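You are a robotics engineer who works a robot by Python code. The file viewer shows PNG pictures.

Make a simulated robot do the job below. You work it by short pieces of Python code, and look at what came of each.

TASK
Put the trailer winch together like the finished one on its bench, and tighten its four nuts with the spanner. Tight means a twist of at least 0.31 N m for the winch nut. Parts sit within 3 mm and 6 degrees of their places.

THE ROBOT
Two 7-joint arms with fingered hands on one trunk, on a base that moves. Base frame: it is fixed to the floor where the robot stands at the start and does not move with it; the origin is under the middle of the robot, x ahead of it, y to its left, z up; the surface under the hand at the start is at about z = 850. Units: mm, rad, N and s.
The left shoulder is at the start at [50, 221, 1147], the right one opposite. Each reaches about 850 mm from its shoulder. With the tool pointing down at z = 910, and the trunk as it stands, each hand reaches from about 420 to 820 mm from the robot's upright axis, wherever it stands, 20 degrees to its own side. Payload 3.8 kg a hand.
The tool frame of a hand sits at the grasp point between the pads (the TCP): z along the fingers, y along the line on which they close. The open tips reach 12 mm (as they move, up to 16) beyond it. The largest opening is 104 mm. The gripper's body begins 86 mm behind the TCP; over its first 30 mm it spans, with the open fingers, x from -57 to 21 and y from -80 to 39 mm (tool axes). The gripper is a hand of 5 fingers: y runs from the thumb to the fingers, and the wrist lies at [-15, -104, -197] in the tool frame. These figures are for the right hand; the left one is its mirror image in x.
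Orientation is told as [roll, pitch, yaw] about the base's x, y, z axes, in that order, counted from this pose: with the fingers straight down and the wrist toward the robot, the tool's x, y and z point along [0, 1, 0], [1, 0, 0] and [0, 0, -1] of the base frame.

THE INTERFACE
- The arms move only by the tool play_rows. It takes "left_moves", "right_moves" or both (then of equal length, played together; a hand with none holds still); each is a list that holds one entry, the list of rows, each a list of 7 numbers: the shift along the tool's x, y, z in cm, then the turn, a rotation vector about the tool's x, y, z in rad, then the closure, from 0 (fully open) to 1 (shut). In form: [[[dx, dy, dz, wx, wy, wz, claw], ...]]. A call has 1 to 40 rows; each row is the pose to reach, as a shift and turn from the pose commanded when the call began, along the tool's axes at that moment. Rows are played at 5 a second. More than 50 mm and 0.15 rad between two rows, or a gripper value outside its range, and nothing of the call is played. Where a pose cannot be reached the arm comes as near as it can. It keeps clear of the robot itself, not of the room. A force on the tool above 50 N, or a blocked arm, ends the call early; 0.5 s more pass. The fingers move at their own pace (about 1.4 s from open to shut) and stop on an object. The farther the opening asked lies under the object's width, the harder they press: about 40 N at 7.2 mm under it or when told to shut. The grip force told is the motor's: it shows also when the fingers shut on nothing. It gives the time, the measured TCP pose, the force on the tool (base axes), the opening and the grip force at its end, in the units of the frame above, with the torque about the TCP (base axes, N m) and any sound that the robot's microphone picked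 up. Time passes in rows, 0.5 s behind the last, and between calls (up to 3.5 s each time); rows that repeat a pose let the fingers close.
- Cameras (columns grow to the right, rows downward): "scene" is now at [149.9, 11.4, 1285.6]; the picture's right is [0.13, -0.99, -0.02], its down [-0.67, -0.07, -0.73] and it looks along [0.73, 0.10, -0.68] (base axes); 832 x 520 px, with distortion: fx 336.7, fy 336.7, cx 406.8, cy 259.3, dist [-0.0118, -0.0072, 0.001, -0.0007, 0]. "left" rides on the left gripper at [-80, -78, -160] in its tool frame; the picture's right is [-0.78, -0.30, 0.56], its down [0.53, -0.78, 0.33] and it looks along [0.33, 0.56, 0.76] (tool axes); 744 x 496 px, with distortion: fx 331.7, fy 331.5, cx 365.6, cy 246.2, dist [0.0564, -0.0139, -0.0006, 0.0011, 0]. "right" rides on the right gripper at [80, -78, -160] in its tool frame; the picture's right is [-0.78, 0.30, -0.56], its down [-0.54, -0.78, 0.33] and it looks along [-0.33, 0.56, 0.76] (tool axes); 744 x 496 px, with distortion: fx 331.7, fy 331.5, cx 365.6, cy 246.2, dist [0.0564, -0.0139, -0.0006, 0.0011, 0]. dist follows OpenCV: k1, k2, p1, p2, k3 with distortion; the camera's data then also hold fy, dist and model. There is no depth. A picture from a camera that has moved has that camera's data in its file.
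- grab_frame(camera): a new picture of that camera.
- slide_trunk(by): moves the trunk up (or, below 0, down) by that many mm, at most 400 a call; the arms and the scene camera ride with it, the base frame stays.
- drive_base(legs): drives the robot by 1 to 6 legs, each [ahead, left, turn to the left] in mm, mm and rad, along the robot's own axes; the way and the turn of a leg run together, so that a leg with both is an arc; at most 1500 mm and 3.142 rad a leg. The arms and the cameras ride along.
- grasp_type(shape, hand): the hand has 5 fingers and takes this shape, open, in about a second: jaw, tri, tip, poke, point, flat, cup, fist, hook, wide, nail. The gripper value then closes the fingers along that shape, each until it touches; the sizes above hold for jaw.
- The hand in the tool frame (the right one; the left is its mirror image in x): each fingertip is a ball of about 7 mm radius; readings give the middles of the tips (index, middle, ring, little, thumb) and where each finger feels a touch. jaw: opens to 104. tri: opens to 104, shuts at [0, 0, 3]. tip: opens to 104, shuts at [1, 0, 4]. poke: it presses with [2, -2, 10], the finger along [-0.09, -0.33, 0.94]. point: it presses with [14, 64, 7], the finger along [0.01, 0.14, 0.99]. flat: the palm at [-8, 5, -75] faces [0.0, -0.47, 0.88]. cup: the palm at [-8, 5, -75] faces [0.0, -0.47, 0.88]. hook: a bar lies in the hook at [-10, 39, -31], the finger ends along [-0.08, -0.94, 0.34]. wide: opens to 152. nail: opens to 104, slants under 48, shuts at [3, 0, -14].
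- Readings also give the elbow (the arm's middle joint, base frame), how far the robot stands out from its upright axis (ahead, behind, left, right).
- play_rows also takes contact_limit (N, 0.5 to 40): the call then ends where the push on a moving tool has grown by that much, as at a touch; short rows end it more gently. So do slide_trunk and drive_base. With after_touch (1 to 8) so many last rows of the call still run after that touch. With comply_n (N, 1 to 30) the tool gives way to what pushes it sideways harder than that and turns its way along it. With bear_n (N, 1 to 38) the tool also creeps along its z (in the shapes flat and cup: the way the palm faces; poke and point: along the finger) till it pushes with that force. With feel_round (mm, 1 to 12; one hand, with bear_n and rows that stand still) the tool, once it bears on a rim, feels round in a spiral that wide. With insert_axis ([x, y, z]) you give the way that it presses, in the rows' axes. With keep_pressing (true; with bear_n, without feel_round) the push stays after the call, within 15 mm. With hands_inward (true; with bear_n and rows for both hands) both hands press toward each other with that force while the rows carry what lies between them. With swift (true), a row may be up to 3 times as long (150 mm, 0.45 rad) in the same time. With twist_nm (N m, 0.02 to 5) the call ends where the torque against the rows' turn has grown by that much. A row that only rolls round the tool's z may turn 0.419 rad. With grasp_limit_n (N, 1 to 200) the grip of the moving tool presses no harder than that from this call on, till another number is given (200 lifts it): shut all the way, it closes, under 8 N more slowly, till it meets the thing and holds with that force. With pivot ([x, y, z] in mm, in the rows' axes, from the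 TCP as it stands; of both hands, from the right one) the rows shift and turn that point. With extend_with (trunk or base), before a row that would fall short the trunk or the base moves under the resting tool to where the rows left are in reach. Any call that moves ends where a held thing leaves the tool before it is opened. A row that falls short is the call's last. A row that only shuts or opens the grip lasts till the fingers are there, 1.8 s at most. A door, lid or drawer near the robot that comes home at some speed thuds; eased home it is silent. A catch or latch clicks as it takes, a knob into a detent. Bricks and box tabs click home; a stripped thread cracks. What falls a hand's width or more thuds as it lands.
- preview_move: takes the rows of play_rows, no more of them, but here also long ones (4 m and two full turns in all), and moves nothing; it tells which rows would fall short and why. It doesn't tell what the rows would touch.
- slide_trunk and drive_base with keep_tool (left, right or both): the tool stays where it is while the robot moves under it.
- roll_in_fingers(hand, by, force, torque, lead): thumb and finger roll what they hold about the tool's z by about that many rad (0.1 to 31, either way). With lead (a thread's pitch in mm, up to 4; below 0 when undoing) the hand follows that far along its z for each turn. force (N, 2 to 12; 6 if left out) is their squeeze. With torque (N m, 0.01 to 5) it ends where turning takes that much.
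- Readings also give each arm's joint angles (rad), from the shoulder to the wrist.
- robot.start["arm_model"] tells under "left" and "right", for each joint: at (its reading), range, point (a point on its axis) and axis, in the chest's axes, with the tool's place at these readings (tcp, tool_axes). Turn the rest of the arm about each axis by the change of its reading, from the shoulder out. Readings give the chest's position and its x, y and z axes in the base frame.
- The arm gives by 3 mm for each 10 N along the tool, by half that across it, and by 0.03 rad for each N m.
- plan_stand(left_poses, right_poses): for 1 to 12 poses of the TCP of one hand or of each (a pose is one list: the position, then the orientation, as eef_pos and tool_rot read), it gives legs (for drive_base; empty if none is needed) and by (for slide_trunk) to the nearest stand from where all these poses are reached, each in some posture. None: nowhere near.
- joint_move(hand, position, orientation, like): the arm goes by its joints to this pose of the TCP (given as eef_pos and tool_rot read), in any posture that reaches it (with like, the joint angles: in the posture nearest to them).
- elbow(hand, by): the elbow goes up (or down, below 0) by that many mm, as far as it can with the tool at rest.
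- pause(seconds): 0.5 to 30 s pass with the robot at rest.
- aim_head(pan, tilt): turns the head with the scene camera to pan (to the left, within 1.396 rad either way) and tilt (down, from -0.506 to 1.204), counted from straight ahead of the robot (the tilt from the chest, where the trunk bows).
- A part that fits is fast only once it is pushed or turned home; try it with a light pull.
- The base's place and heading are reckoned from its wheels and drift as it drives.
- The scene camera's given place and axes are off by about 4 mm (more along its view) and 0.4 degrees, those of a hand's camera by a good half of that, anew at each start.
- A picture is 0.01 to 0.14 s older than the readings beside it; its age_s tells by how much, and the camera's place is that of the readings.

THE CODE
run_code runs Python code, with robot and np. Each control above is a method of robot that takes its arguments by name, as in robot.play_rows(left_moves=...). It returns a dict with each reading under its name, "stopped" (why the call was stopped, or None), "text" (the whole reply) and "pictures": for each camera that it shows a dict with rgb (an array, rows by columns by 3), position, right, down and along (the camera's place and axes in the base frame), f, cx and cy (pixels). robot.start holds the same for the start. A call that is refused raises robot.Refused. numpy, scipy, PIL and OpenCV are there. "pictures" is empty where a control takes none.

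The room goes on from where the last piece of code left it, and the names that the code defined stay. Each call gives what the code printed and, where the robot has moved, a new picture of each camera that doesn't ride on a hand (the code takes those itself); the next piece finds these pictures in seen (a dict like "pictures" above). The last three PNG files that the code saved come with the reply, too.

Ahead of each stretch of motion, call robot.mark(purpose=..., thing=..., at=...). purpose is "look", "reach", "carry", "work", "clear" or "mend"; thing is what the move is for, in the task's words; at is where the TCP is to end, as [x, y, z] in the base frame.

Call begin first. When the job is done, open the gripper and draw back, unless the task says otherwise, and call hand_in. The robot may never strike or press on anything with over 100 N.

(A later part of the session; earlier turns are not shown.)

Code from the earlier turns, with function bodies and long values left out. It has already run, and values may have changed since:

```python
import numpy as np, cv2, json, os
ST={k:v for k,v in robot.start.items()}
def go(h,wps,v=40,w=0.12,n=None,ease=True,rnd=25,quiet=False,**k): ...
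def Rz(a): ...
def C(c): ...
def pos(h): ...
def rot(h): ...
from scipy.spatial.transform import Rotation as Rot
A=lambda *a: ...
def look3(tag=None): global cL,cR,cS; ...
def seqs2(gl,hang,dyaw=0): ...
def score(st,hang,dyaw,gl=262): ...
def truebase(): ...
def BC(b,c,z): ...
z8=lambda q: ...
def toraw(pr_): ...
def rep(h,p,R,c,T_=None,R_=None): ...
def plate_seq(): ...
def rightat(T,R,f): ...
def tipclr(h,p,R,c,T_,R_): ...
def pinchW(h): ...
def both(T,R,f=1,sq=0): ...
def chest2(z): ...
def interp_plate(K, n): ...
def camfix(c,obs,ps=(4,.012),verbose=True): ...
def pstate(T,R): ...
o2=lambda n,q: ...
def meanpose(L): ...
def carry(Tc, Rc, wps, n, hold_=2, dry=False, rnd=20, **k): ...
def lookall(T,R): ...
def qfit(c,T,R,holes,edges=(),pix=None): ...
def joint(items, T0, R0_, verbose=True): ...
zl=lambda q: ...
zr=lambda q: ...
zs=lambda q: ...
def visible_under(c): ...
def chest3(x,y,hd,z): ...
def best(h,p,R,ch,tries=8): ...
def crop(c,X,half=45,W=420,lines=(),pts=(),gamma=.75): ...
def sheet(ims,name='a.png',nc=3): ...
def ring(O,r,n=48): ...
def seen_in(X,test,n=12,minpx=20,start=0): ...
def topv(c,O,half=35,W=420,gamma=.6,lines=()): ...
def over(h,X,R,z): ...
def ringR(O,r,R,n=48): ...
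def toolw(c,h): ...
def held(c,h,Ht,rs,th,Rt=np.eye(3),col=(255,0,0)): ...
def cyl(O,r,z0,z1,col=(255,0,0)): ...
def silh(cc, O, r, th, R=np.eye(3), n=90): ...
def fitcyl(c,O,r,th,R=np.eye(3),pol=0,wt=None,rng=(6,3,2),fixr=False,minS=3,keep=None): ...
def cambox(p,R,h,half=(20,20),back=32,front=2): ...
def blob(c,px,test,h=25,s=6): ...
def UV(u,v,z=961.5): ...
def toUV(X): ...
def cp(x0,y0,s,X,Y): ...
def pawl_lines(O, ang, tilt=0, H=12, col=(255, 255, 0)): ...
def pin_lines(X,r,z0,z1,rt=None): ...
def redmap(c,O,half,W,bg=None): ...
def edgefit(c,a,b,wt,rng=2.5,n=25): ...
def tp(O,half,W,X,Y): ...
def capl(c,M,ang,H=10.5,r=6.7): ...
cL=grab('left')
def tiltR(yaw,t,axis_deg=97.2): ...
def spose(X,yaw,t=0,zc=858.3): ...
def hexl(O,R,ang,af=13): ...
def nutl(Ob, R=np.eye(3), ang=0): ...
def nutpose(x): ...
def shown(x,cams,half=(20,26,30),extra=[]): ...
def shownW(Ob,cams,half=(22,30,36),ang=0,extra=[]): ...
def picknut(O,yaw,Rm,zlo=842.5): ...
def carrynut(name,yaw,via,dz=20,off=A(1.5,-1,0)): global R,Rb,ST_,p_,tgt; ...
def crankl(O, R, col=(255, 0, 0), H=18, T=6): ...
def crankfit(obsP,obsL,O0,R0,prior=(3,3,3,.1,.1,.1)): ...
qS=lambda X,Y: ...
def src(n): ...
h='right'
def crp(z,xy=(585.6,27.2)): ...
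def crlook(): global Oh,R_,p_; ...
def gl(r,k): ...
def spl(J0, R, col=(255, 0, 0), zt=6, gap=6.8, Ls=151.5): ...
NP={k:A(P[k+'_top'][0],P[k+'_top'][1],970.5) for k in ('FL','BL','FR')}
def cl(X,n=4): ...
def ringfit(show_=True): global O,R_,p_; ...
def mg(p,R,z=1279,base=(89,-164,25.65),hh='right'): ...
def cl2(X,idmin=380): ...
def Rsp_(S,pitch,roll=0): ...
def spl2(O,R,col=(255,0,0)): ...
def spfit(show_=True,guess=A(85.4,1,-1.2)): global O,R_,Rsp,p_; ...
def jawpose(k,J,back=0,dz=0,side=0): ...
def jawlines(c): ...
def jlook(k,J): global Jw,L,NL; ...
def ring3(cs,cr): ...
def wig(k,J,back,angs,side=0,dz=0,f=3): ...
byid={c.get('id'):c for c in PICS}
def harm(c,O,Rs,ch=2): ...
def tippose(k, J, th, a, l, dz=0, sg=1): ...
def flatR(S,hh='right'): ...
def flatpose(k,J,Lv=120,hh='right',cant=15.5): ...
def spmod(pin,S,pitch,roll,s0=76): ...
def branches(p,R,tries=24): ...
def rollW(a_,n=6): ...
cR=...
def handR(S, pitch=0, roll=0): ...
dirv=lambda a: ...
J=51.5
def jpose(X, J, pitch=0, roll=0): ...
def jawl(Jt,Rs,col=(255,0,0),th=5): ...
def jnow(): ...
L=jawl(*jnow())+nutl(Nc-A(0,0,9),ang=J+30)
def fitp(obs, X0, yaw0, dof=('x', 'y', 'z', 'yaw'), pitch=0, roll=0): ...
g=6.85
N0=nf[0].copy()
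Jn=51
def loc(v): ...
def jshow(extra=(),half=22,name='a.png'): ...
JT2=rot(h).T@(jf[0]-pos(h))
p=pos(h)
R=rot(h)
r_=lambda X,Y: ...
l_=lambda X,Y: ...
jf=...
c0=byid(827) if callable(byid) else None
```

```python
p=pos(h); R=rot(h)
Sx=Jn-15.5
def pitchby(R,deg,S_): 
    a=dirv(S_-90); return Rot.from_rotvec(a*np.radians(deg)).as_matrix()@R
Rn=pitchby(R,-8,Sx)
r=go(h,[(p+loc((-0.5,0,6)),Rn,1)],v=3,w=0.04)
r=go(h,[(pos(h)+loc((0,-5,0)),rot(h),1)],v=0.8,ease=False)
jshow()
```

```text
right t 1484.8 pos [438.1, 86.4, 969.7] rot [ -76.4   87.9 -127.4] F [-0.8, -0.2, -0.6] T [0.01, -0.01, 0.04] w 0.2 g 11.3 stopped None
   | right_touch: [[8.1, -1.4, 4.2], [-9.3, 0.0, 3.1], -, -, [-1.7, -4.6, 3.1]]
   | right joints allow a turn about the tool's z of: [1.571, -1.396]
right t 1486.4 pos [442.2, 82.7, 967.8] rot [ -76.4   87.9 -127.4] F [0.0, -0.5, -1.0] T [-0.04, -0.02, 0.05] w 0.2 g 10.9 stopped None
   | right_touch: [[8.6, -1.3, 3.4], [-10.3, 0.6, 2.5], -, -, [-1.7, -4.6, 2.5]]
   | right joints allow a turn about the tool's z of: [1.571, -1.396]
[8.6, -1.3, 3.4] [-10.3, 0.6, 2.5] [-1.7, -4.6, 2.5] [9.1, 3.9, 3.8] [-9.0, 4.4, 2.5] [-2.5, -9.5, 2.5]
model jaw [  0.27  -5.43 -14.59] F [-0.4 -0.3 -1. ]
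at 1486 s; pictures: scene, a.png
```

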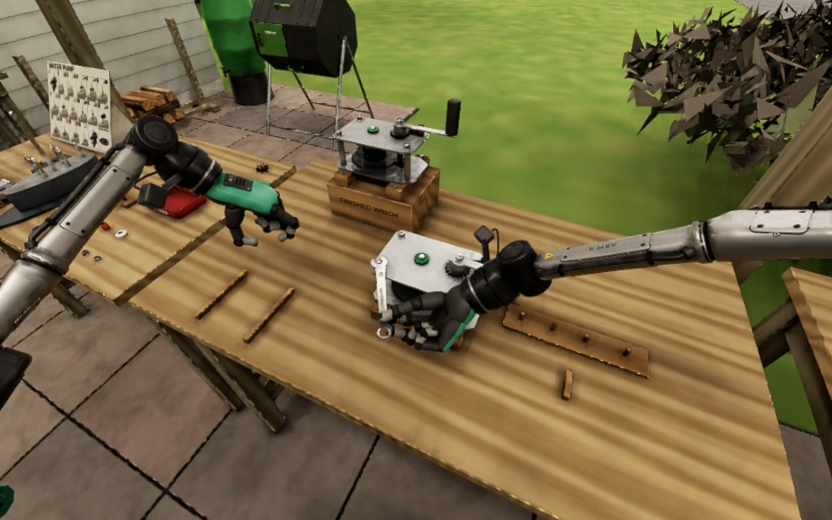

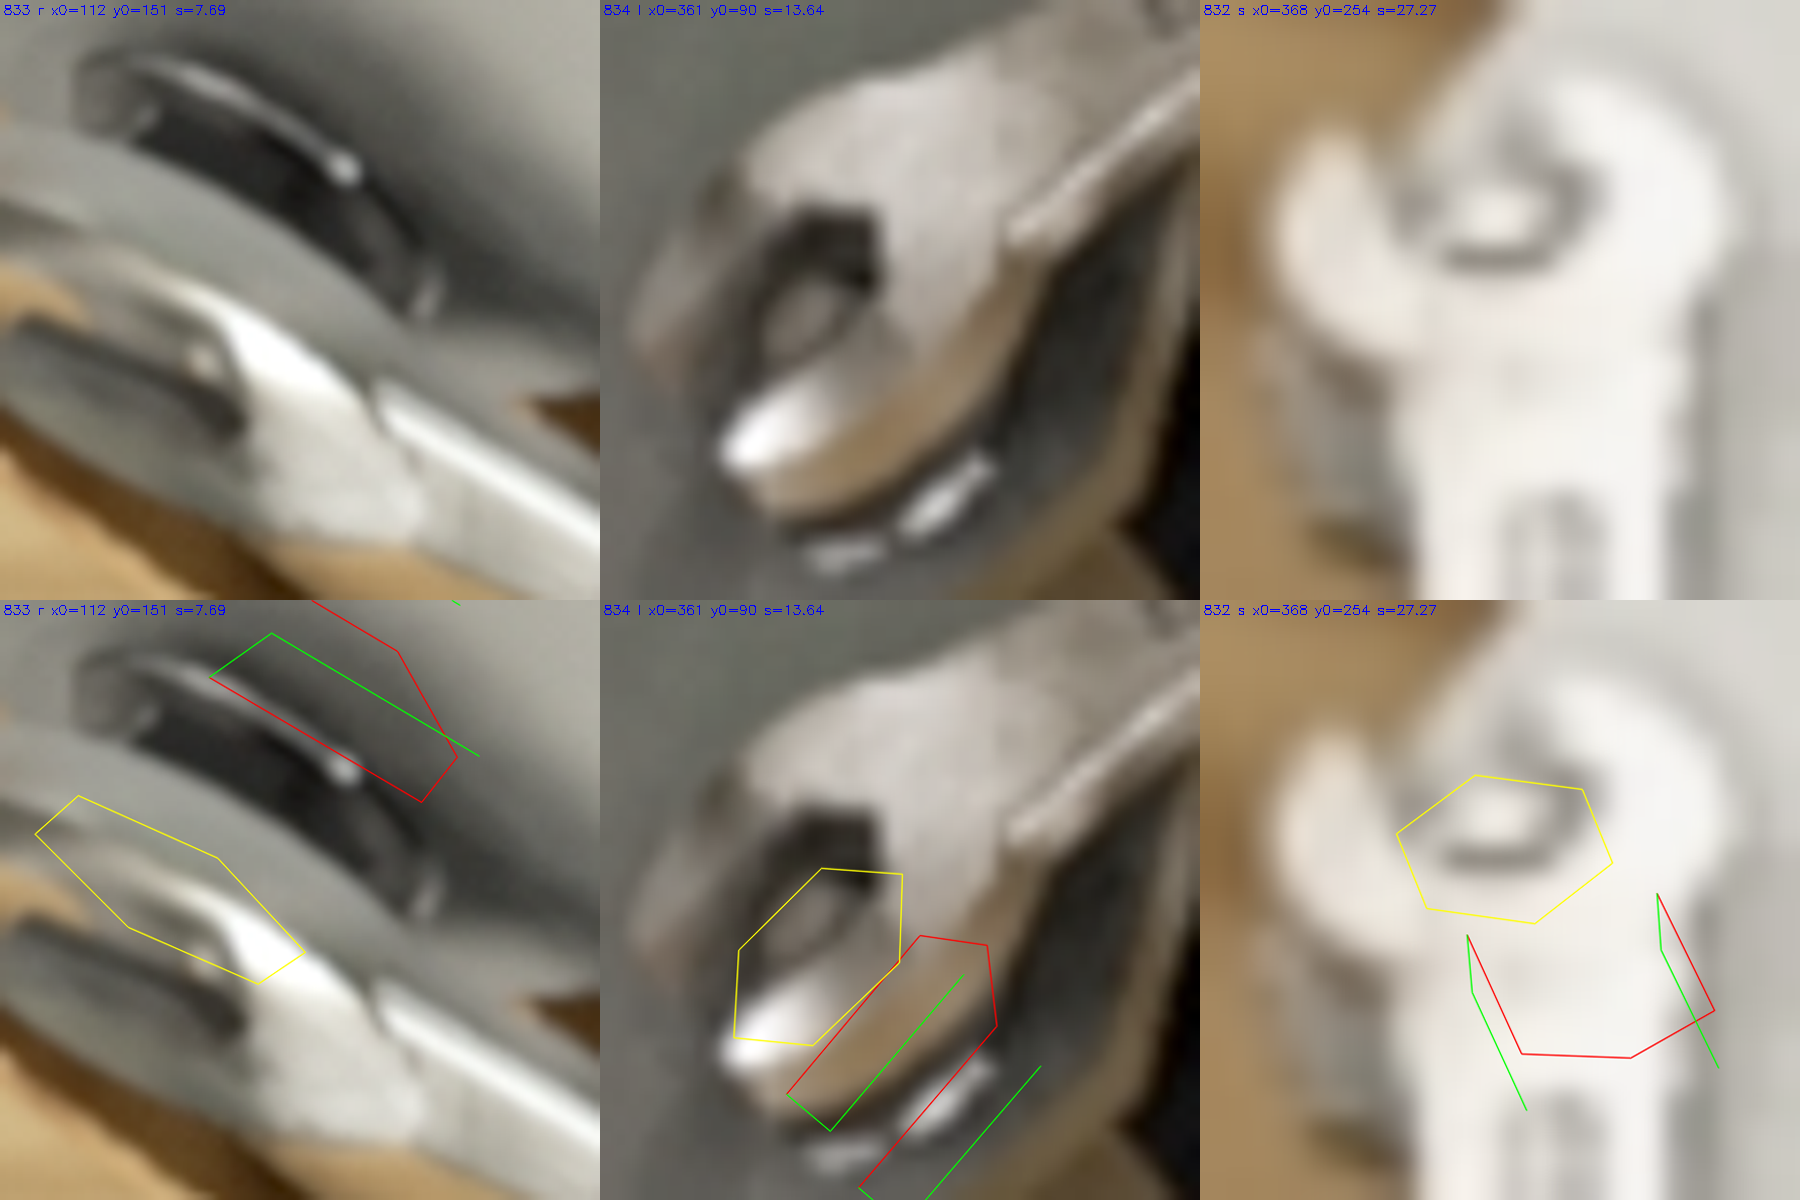

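```python
ims=[];ims2=[]
Xm=N0-3*dirv(Jn)+A(0,0,1)
for i in range(4):
    r=go(h,[(pos(h)+loc((0,-2.5,0)),rot(h),1)],v=0.9,ease=False,quiet=True)
    look3(); print(np.round(pos(h),1),ST['right_wrist_force'],ST['right_wrist_torque'])
    L=nutl(N0-A(0,0,9),ang=Jn+30)[1:2]
    ims+=[crop(cR,Xm,22,450,L)]; ims2+=[crop(cL,Xm,22,450,L)]
sheet(ims+ims2,'a.png',4)
```

```text
[429.6  72.5 969.3] [-0.3, -0.8, -0.1] [0.02, 0.01, 0.02]
[430.9  70.  969.4] [-0.2, -0.2, -0.7] [0.0, -0.05, 0.03]
[433.5  68.4 969.9] [-1.2, -1.1, -0.1] [-0.01, -0.01, 0.04]
[433.5  66.8 970.2] [-1.6, -2.1, -0.8] [-0.01, 0.02, 0.06]
at 1490 s; pictures: scene, a.png
```

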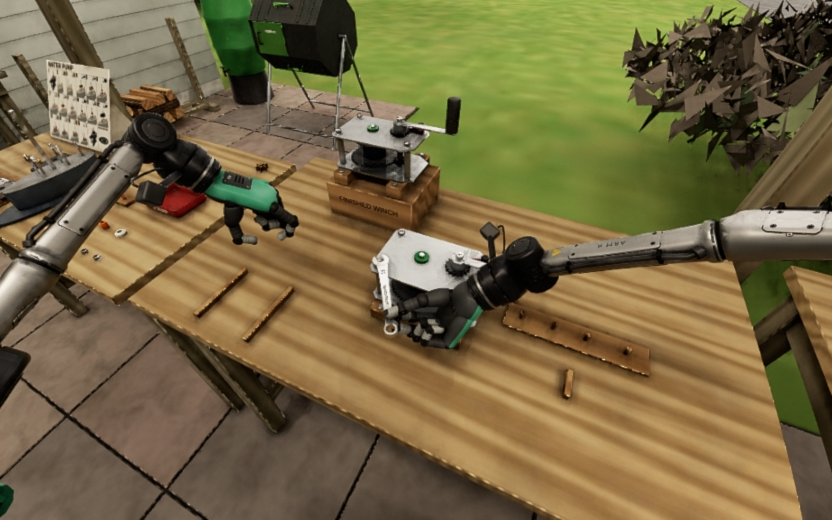

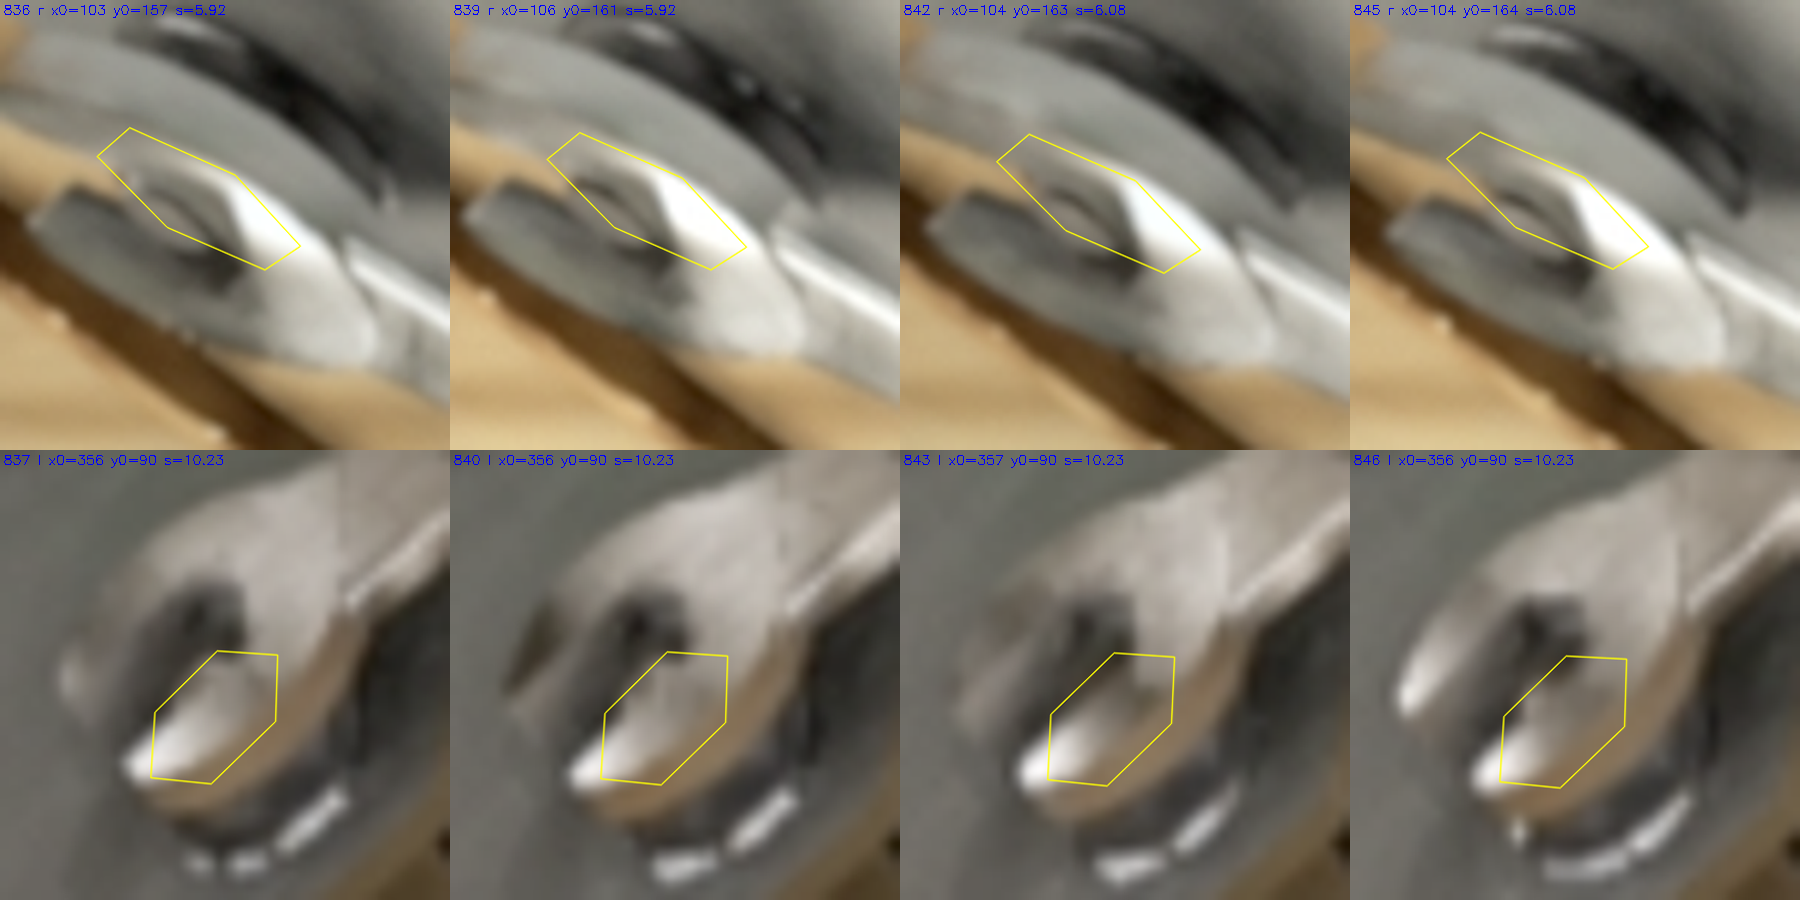

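```python
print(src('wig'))
p=pos(h); R=rot(h)
p1,R1=jpose(N0-17*dirv(Jn)+A(0,0,0.5),Jn)
r=go(h,[(p1+loc((8,-4,7)),R1,1),(p1+A(0,0,6),R1,1),(p1,R1,1)],v=4,w=0.04,rnd=2,contact_limit=5)
jshow()
```

```text
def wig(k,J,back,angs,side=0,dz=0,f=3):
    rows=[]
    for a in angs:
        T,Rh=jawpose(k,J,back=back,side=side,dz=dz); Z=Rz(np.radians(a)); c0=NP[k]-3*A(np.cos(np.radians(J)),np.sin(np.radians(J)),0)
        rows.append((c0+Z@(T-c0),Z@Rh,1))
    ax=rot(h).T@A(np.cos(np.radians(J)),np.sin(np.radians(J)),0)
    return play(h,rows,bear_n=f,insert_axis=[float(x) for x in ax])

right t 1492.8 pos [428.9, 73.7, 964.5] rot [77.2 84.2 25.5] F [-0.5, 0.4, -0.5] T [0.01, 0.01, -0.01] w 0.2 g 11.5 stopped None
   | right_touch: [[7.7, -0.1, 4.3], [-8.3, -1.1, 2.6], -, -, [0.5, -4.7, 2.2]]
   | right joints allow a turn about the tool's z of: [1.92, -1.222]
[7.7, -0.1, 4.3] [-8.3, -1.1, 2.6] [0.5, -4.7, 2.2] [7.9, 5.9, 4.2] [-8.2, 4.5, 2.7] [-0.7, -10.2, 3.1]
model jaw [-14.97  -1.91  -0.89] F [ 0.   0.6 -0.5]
at 1493 s; pictures: scene, a.png
```

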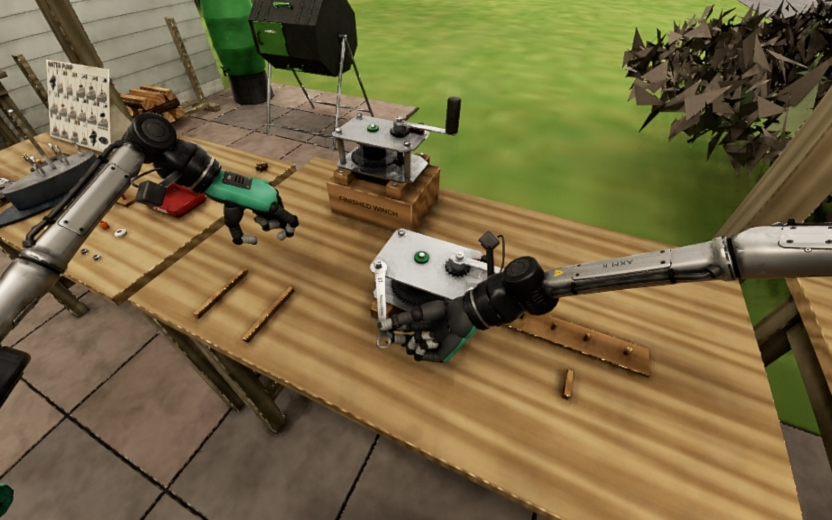

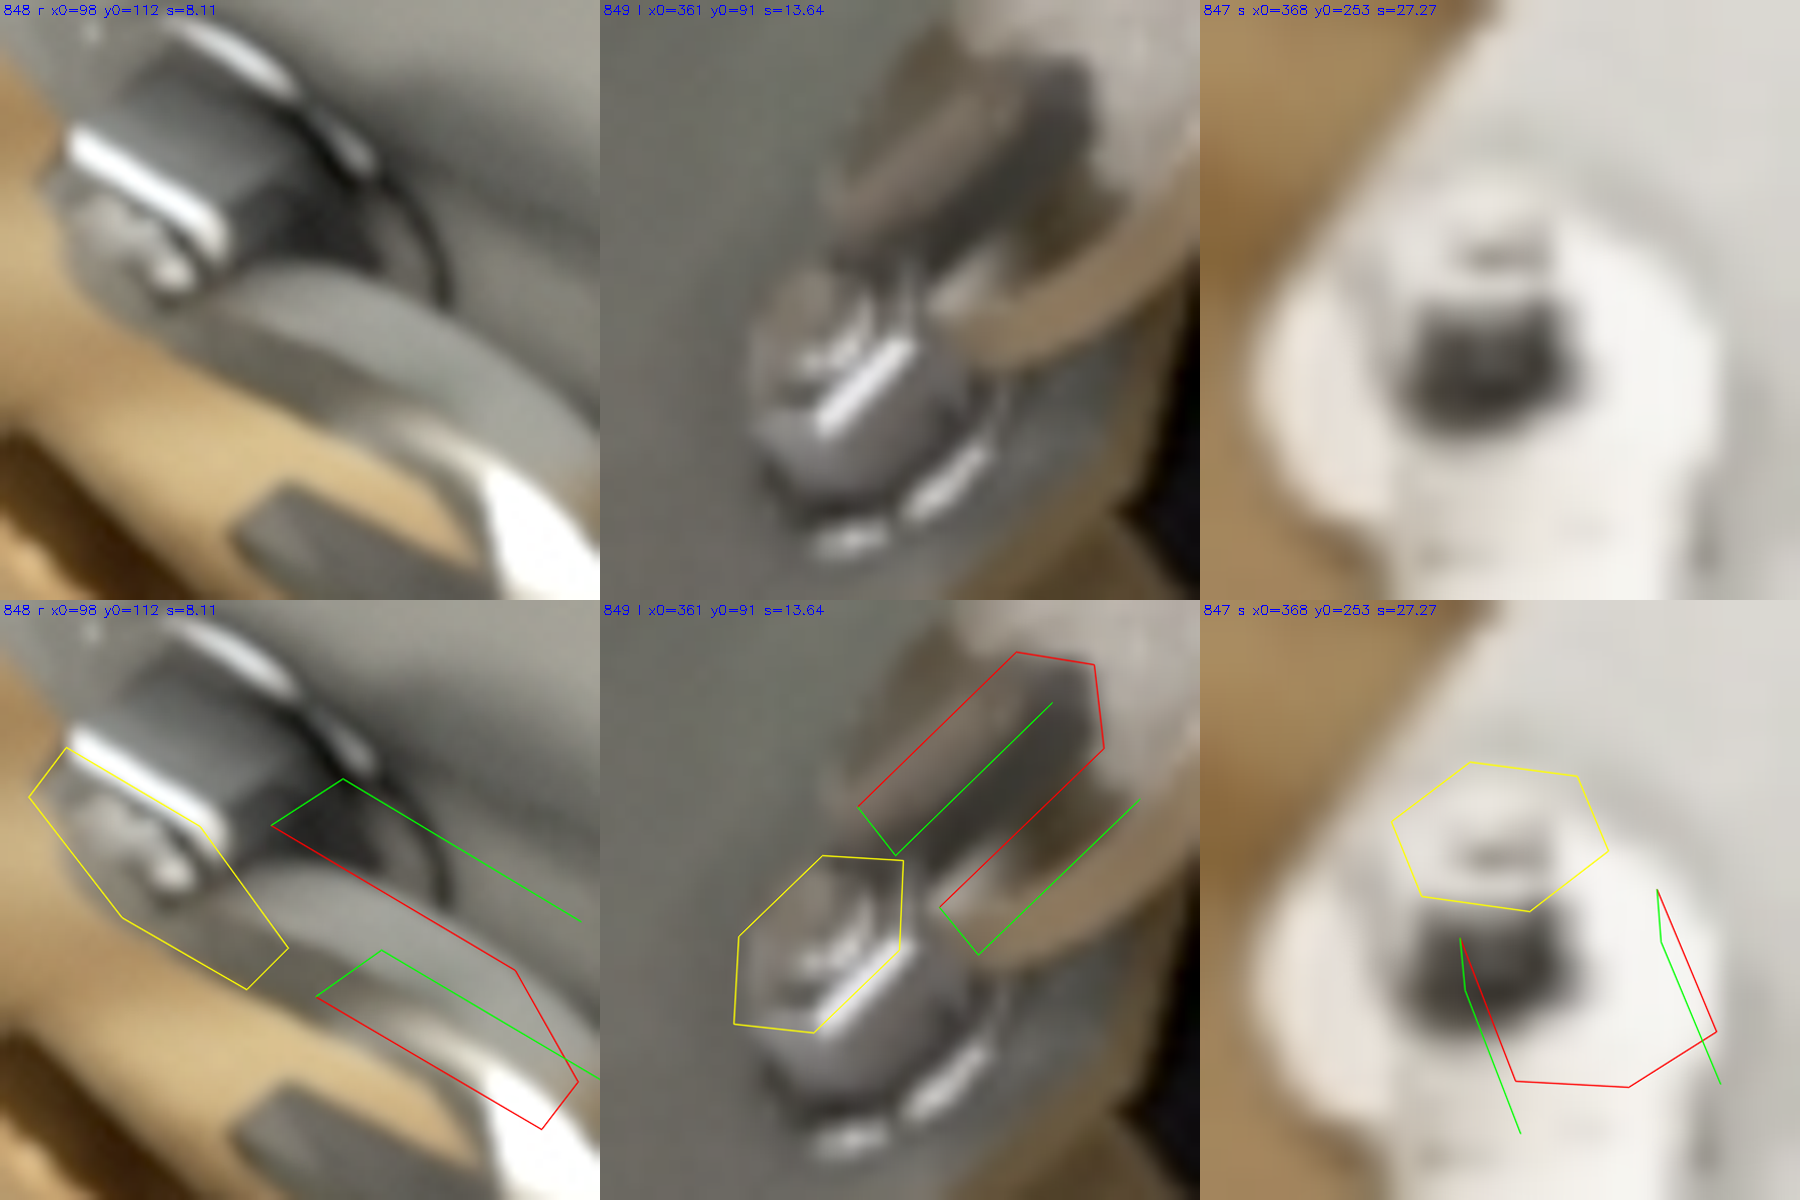

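```python
r_=lambda X,Y:(C(cR),cp(98,112,8.11,X,Y)); l_=lambda X,Y:(C(cL),cp(361,91,13.64,X-600,Y))
jf=fitp([(*r_(228,537),(7.5,g,0)),(*r_(288,482),(7.5,g,-5)),(*r_(170,328),(7.5,-g,0)),(*r_(487,478),(-6.5,-g,0)),
         (*l_(928,303),(7.5,g,0)),(*l_(968,362),(7.5,g,-5)),(*l_(835,212),(7.5,-g,0)),(*l_(1093,157),(-6.5,g,0)),(*l_(1088,62),(-9.5,0,0))],jnow()[0],J,('x','y','z','yaw','roll'),pitch=2)
print(jf, Rz(np.radians(-Jn))@(jf[0]-N0))
nf=fitp([(*r_(72,135),(3.55,-6.15,-.4)),(*r_(212,220),(-3.55,-6.15,-.4)),(*l_(820,428),(3.55,6.15,-.4)),(*l_(910,343),(-3.55,6.15,-.4))],N0,J)
print(nf, Rz(np.radians(-Jn))@(jf[0]-nf[0]))
print(rot(h).T@(jf[0]-pos(h)),JT2)
```

```text
(array([509.81, 148.48, 975.71]), np.float64(51.2), 2, np.float64(8.2), array([-0.2, -1.7,  0.6, -0.1,  4.2,  1.8, -4.2, -0.1, -1. , -0.2, -0.9, -0.4,  0.8,  0.7, -0.5, -1.1, -0.2,  0.6])) [-13.79   4.48   4.45]
(array([522.39, 155.73, 971.08]), np.float64(51.4), 0, 0, array([ 1. ,  0.7, -0.6, -0.6, -0.2, -0.2, -0.9,  0.3])) [-13.55   5.21   4.63]
[127.12   1.22   7.74] [126.93   6.71   1.37]
at 1493 s; pictures: none, as the robot has not moved
```

```python
JT2=rot(h).T@(jf[0]-pos(h)); RS2=rot(h).T@Rsp_(53-15.5,2,6)
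N0=(N0+nf[0])/2
p1,R1=jpose(N0-13.5*dirv(Jn)+A(0,0,0.5),Jn)
r=go(h,[(p1,R1,1)],v=2.5,w=0.03,contact_limit=3)
jshow()
```

```text
right t 1494.2 pos [428.9, 73.9, 965.5] rot [ 29.6  82.  -23.7] F [-0.3, 0.5, 0.1] T [0.0, 0.0, 0.03] w 0.2 g 11.2 stopped None
   | right_touch: [[8.0, -0.2, 4.2], [-7.2, -0.9, 2.6], -, -, [-0.9, -5.6, 2.7]]
   | right joints allow a turn about the tool's z of: [6.283, -1.222]
[8.0, -0.2, 4.2] [-7.2, -0.9, 2.6] [-0.9, -5.6, 2.7] [7.9, 5.9, 4.2] [-8.2, 4.5, 2.7] [-0.7, -10.2, 3.1]
model jaw [-13.79   1.73   0.92] F [0.2 0.5 0.1]
at 1494 s; pictures: scene, a.png
```

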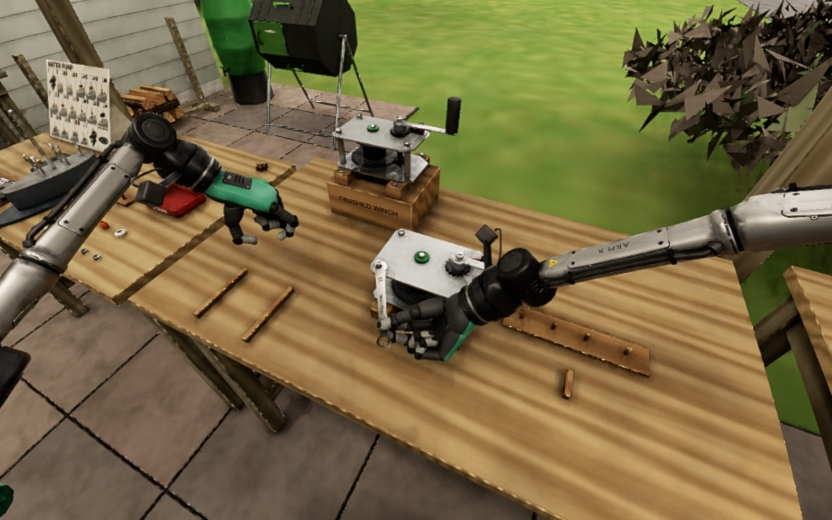

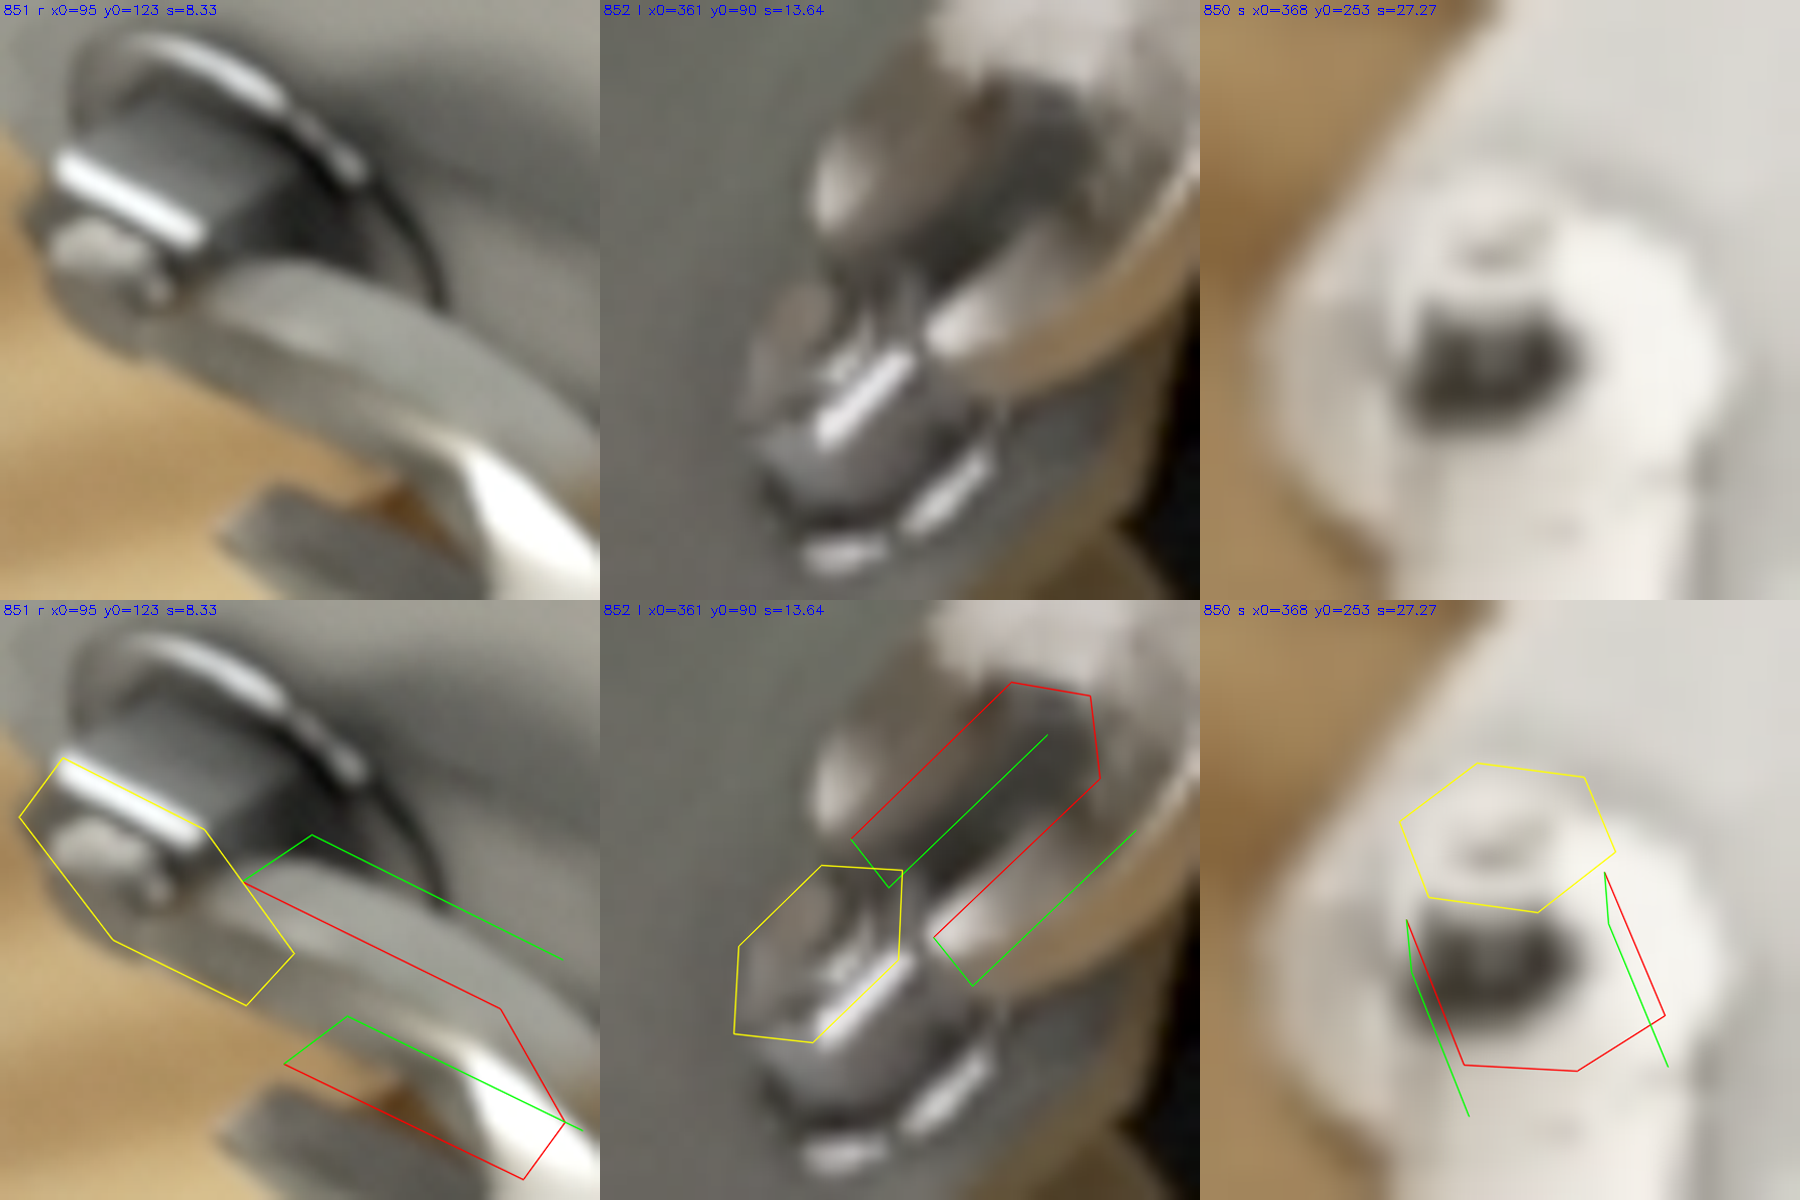

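```python
JT2=A(127.3,6.0,3.0); RS2=handR(36,10).T@Rsp_(34.6,4.3,1)
p1,R1=jpose(N0-21*dirv(Jn)+A(0,0,1),Jn)
r=go(h,[(p1,R1,1)],v=3.5,w=0.04,contact_limit=3)
jshow(half=26)
```

```text
right t 1495.5 pos [424.1, 68.8, 966.2] rot [79.7 84.7 27.4] F [-0.7, 1.2, -0.6] T [-0.03, 0.04, 0.0] w 0.2 g 10.7 stopped None
   | right_touch: [[9.3, -0.3, 4.5], [-7.9, -1.0, 3.3], -, -, [-1.2, -5.4, 4.2]]
   | right joints allow a turn about the tool's z of: [2.094, -1.222]
[9.3, -0.3, 4.5] [-7.9, -1.0, 3.3] [-1.2, -5.4, 4.2] [7.9, 5.9, 4.2] [-8.2, 4.5, 2.7] [-1.0, -9.5, 2.8]
model jaw [-21.24  -0.67   0.49] F [ 0.5  1.3 -0.6]
at 1496 s; pictures: scene, a.png
```

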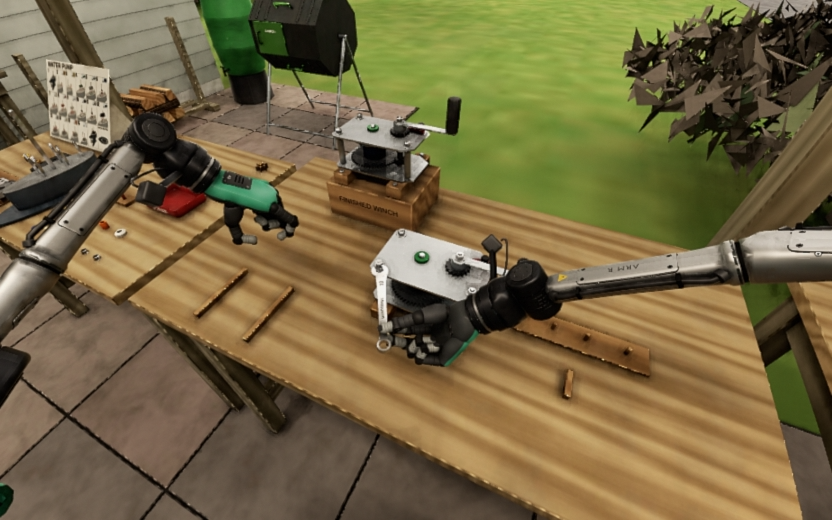

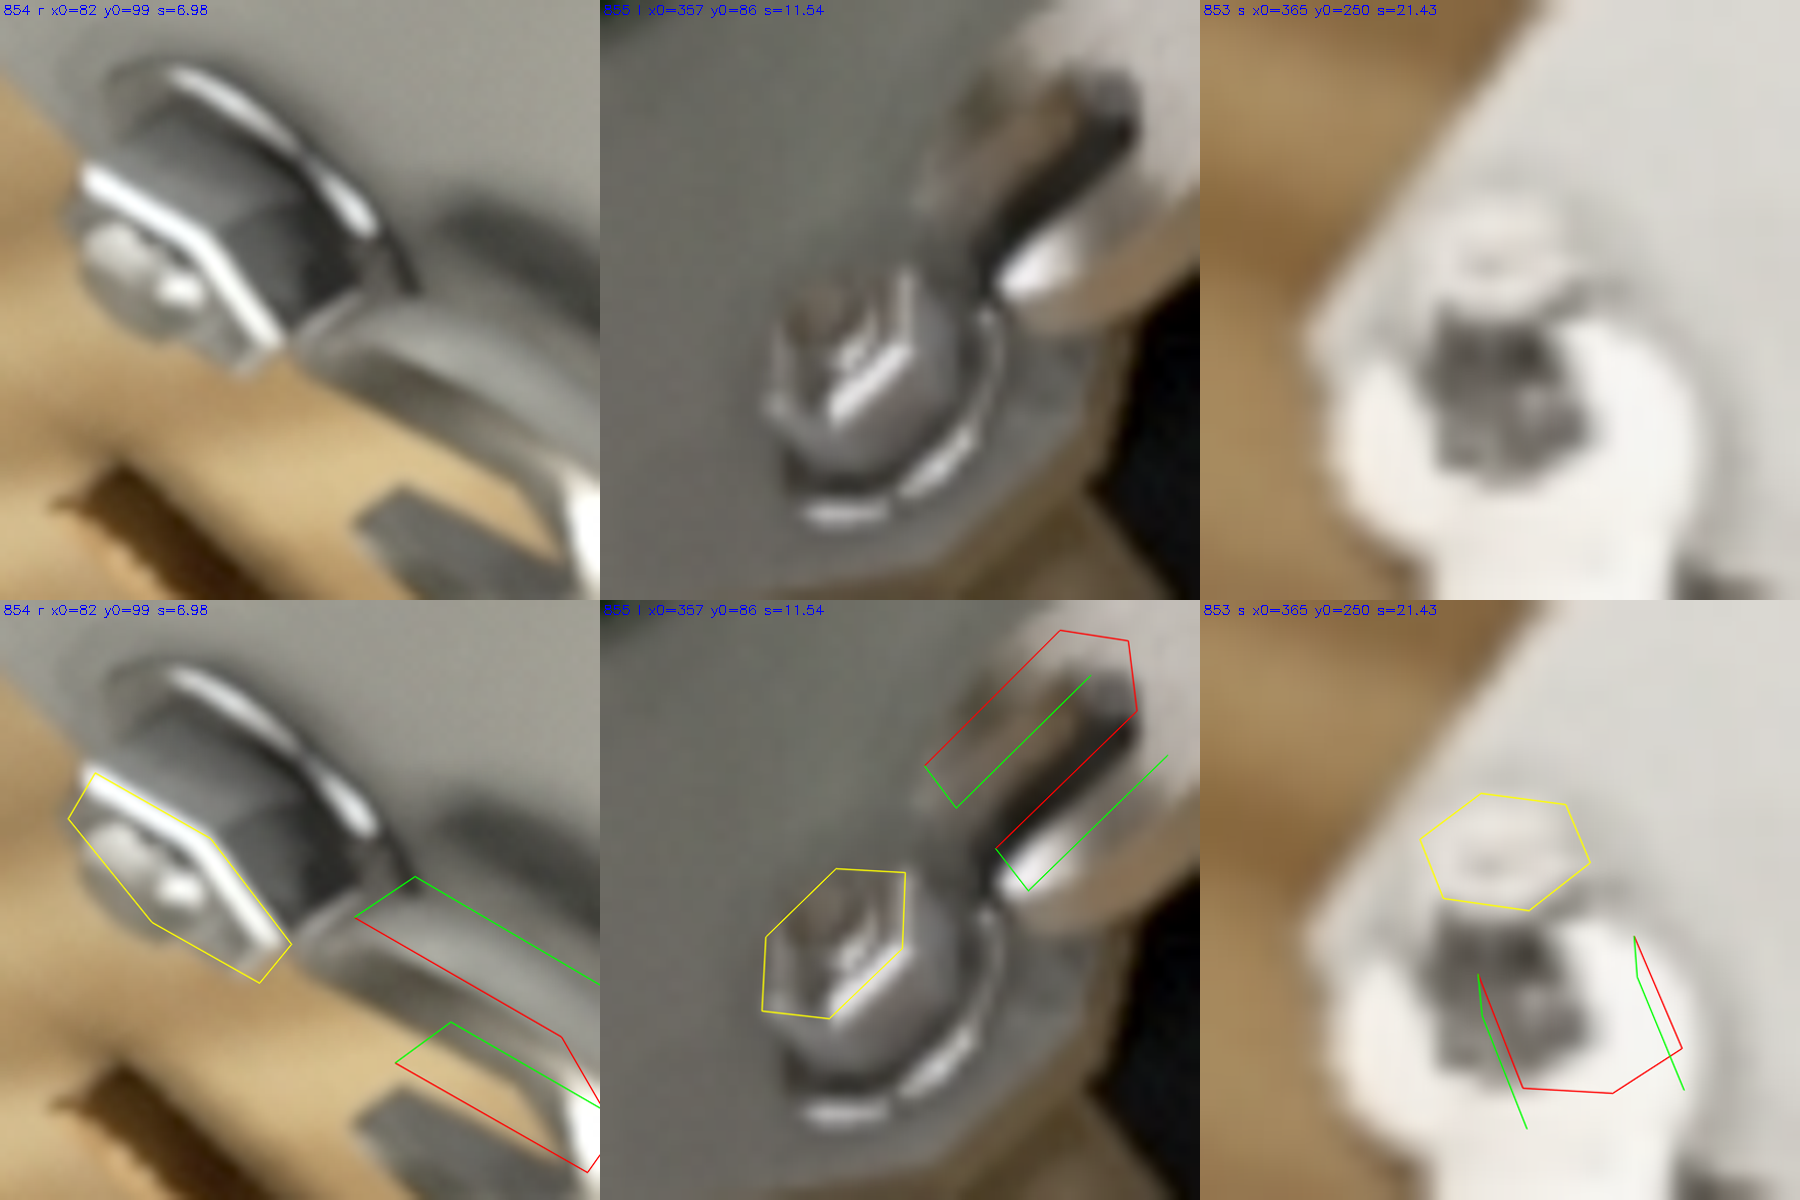

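```python
r_=lambda X,Y:(C(cR),cp(82,99,6.98,X,Y)); l_=lambda X,Y:(C(cL),cp(357,86,11.54,X-600,Y))
jf=fitp([(*r_(350,525),(7.5,g,0)),(*r_(402,485),(7.5,g,-5)),(*r_(293,365),(7.5,-g,0)),(*r_(562,487),(-6.5,-g,0)),
         (*l_(1000,282),(7.5,g,0)),(*l_(1030,332),(7.5,g,-5)),(*l_(912,198),(7.5,-g,0)),(*l_(1140,140),(-6.5,g,0)),(*l_(1135,72),(-9.5,0,0))],jnow()[0],J,('x','y','z','yaw','roll'),pitch=1)
print(jf, Rz(np.radians(-Jn))@(jf[0]-N0))
print(rot(h).T@(jf[0]-pos(h)),JT2)
```

```text
(array([506.41, 144.05, 973.57]), np.float64(50.6), 1, np.float64(5.2), array([ 0.1, -0.6,  0.6, -0.3,  4.4,  1.1, -4.4,  0. , -1.2, -0.5, -0.9, -0.8,  0.9,  0.4, -0.7,  0.1, -0.6,  0.4])) [-19.25   4.71   2.4 ]
[128.09   4.06   8.66] [127.3   6.    3. ]
at 1496 s; pictures: none, as the robot has not moved
```

```python
JT2=rot(h).T@(jf[0]-pos(h)); RS2=rot(h).T@Rsp_(52.5-15.5,1,4)
p1,R1=jpose(N0-12.5*dirv(Jn)+A(0,0,0.5),Jn)
p0,_=jpose(N0-17*dirv(Jn)+A(0,0,0.5),Jn)
r=go(h,[(p0,R1,1),(p1,R1,1)],v=2.5,w=0.03,rnd=1,contact_limit=3)
jshow()
```

```text
right t 1497.2 pos [430.4, 74.4, 967.6] rot [ 42.3  83.3 -11.5] F [0.4, 0.2, -0.6] T [-0.03, 0.02, 0.01] w 0.2 g 11.5 stopped None
   | right_touch: [[8.9, -0.5, 3.8], [-8.3, -1.5, 3.0], -, -, [-1.0, -5.6, 3.9]]
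   | right joints allow a turn about the tool's z of: [6.283, -1.047]
[8.9, -0.5, 3.8] [-8.3, -1.5, 3.0] [-1.0, -5.6, 3.9] [7.9, 5.9, 4.2] [-8.2, 4.5, 2.7] [-1.0, -9.5, 2.8]
model jaw [-11.49  -0.06   1.78] F [ 0.4 -0.2 -0.6]
at 1497 s; pictures: scene, a.png
```

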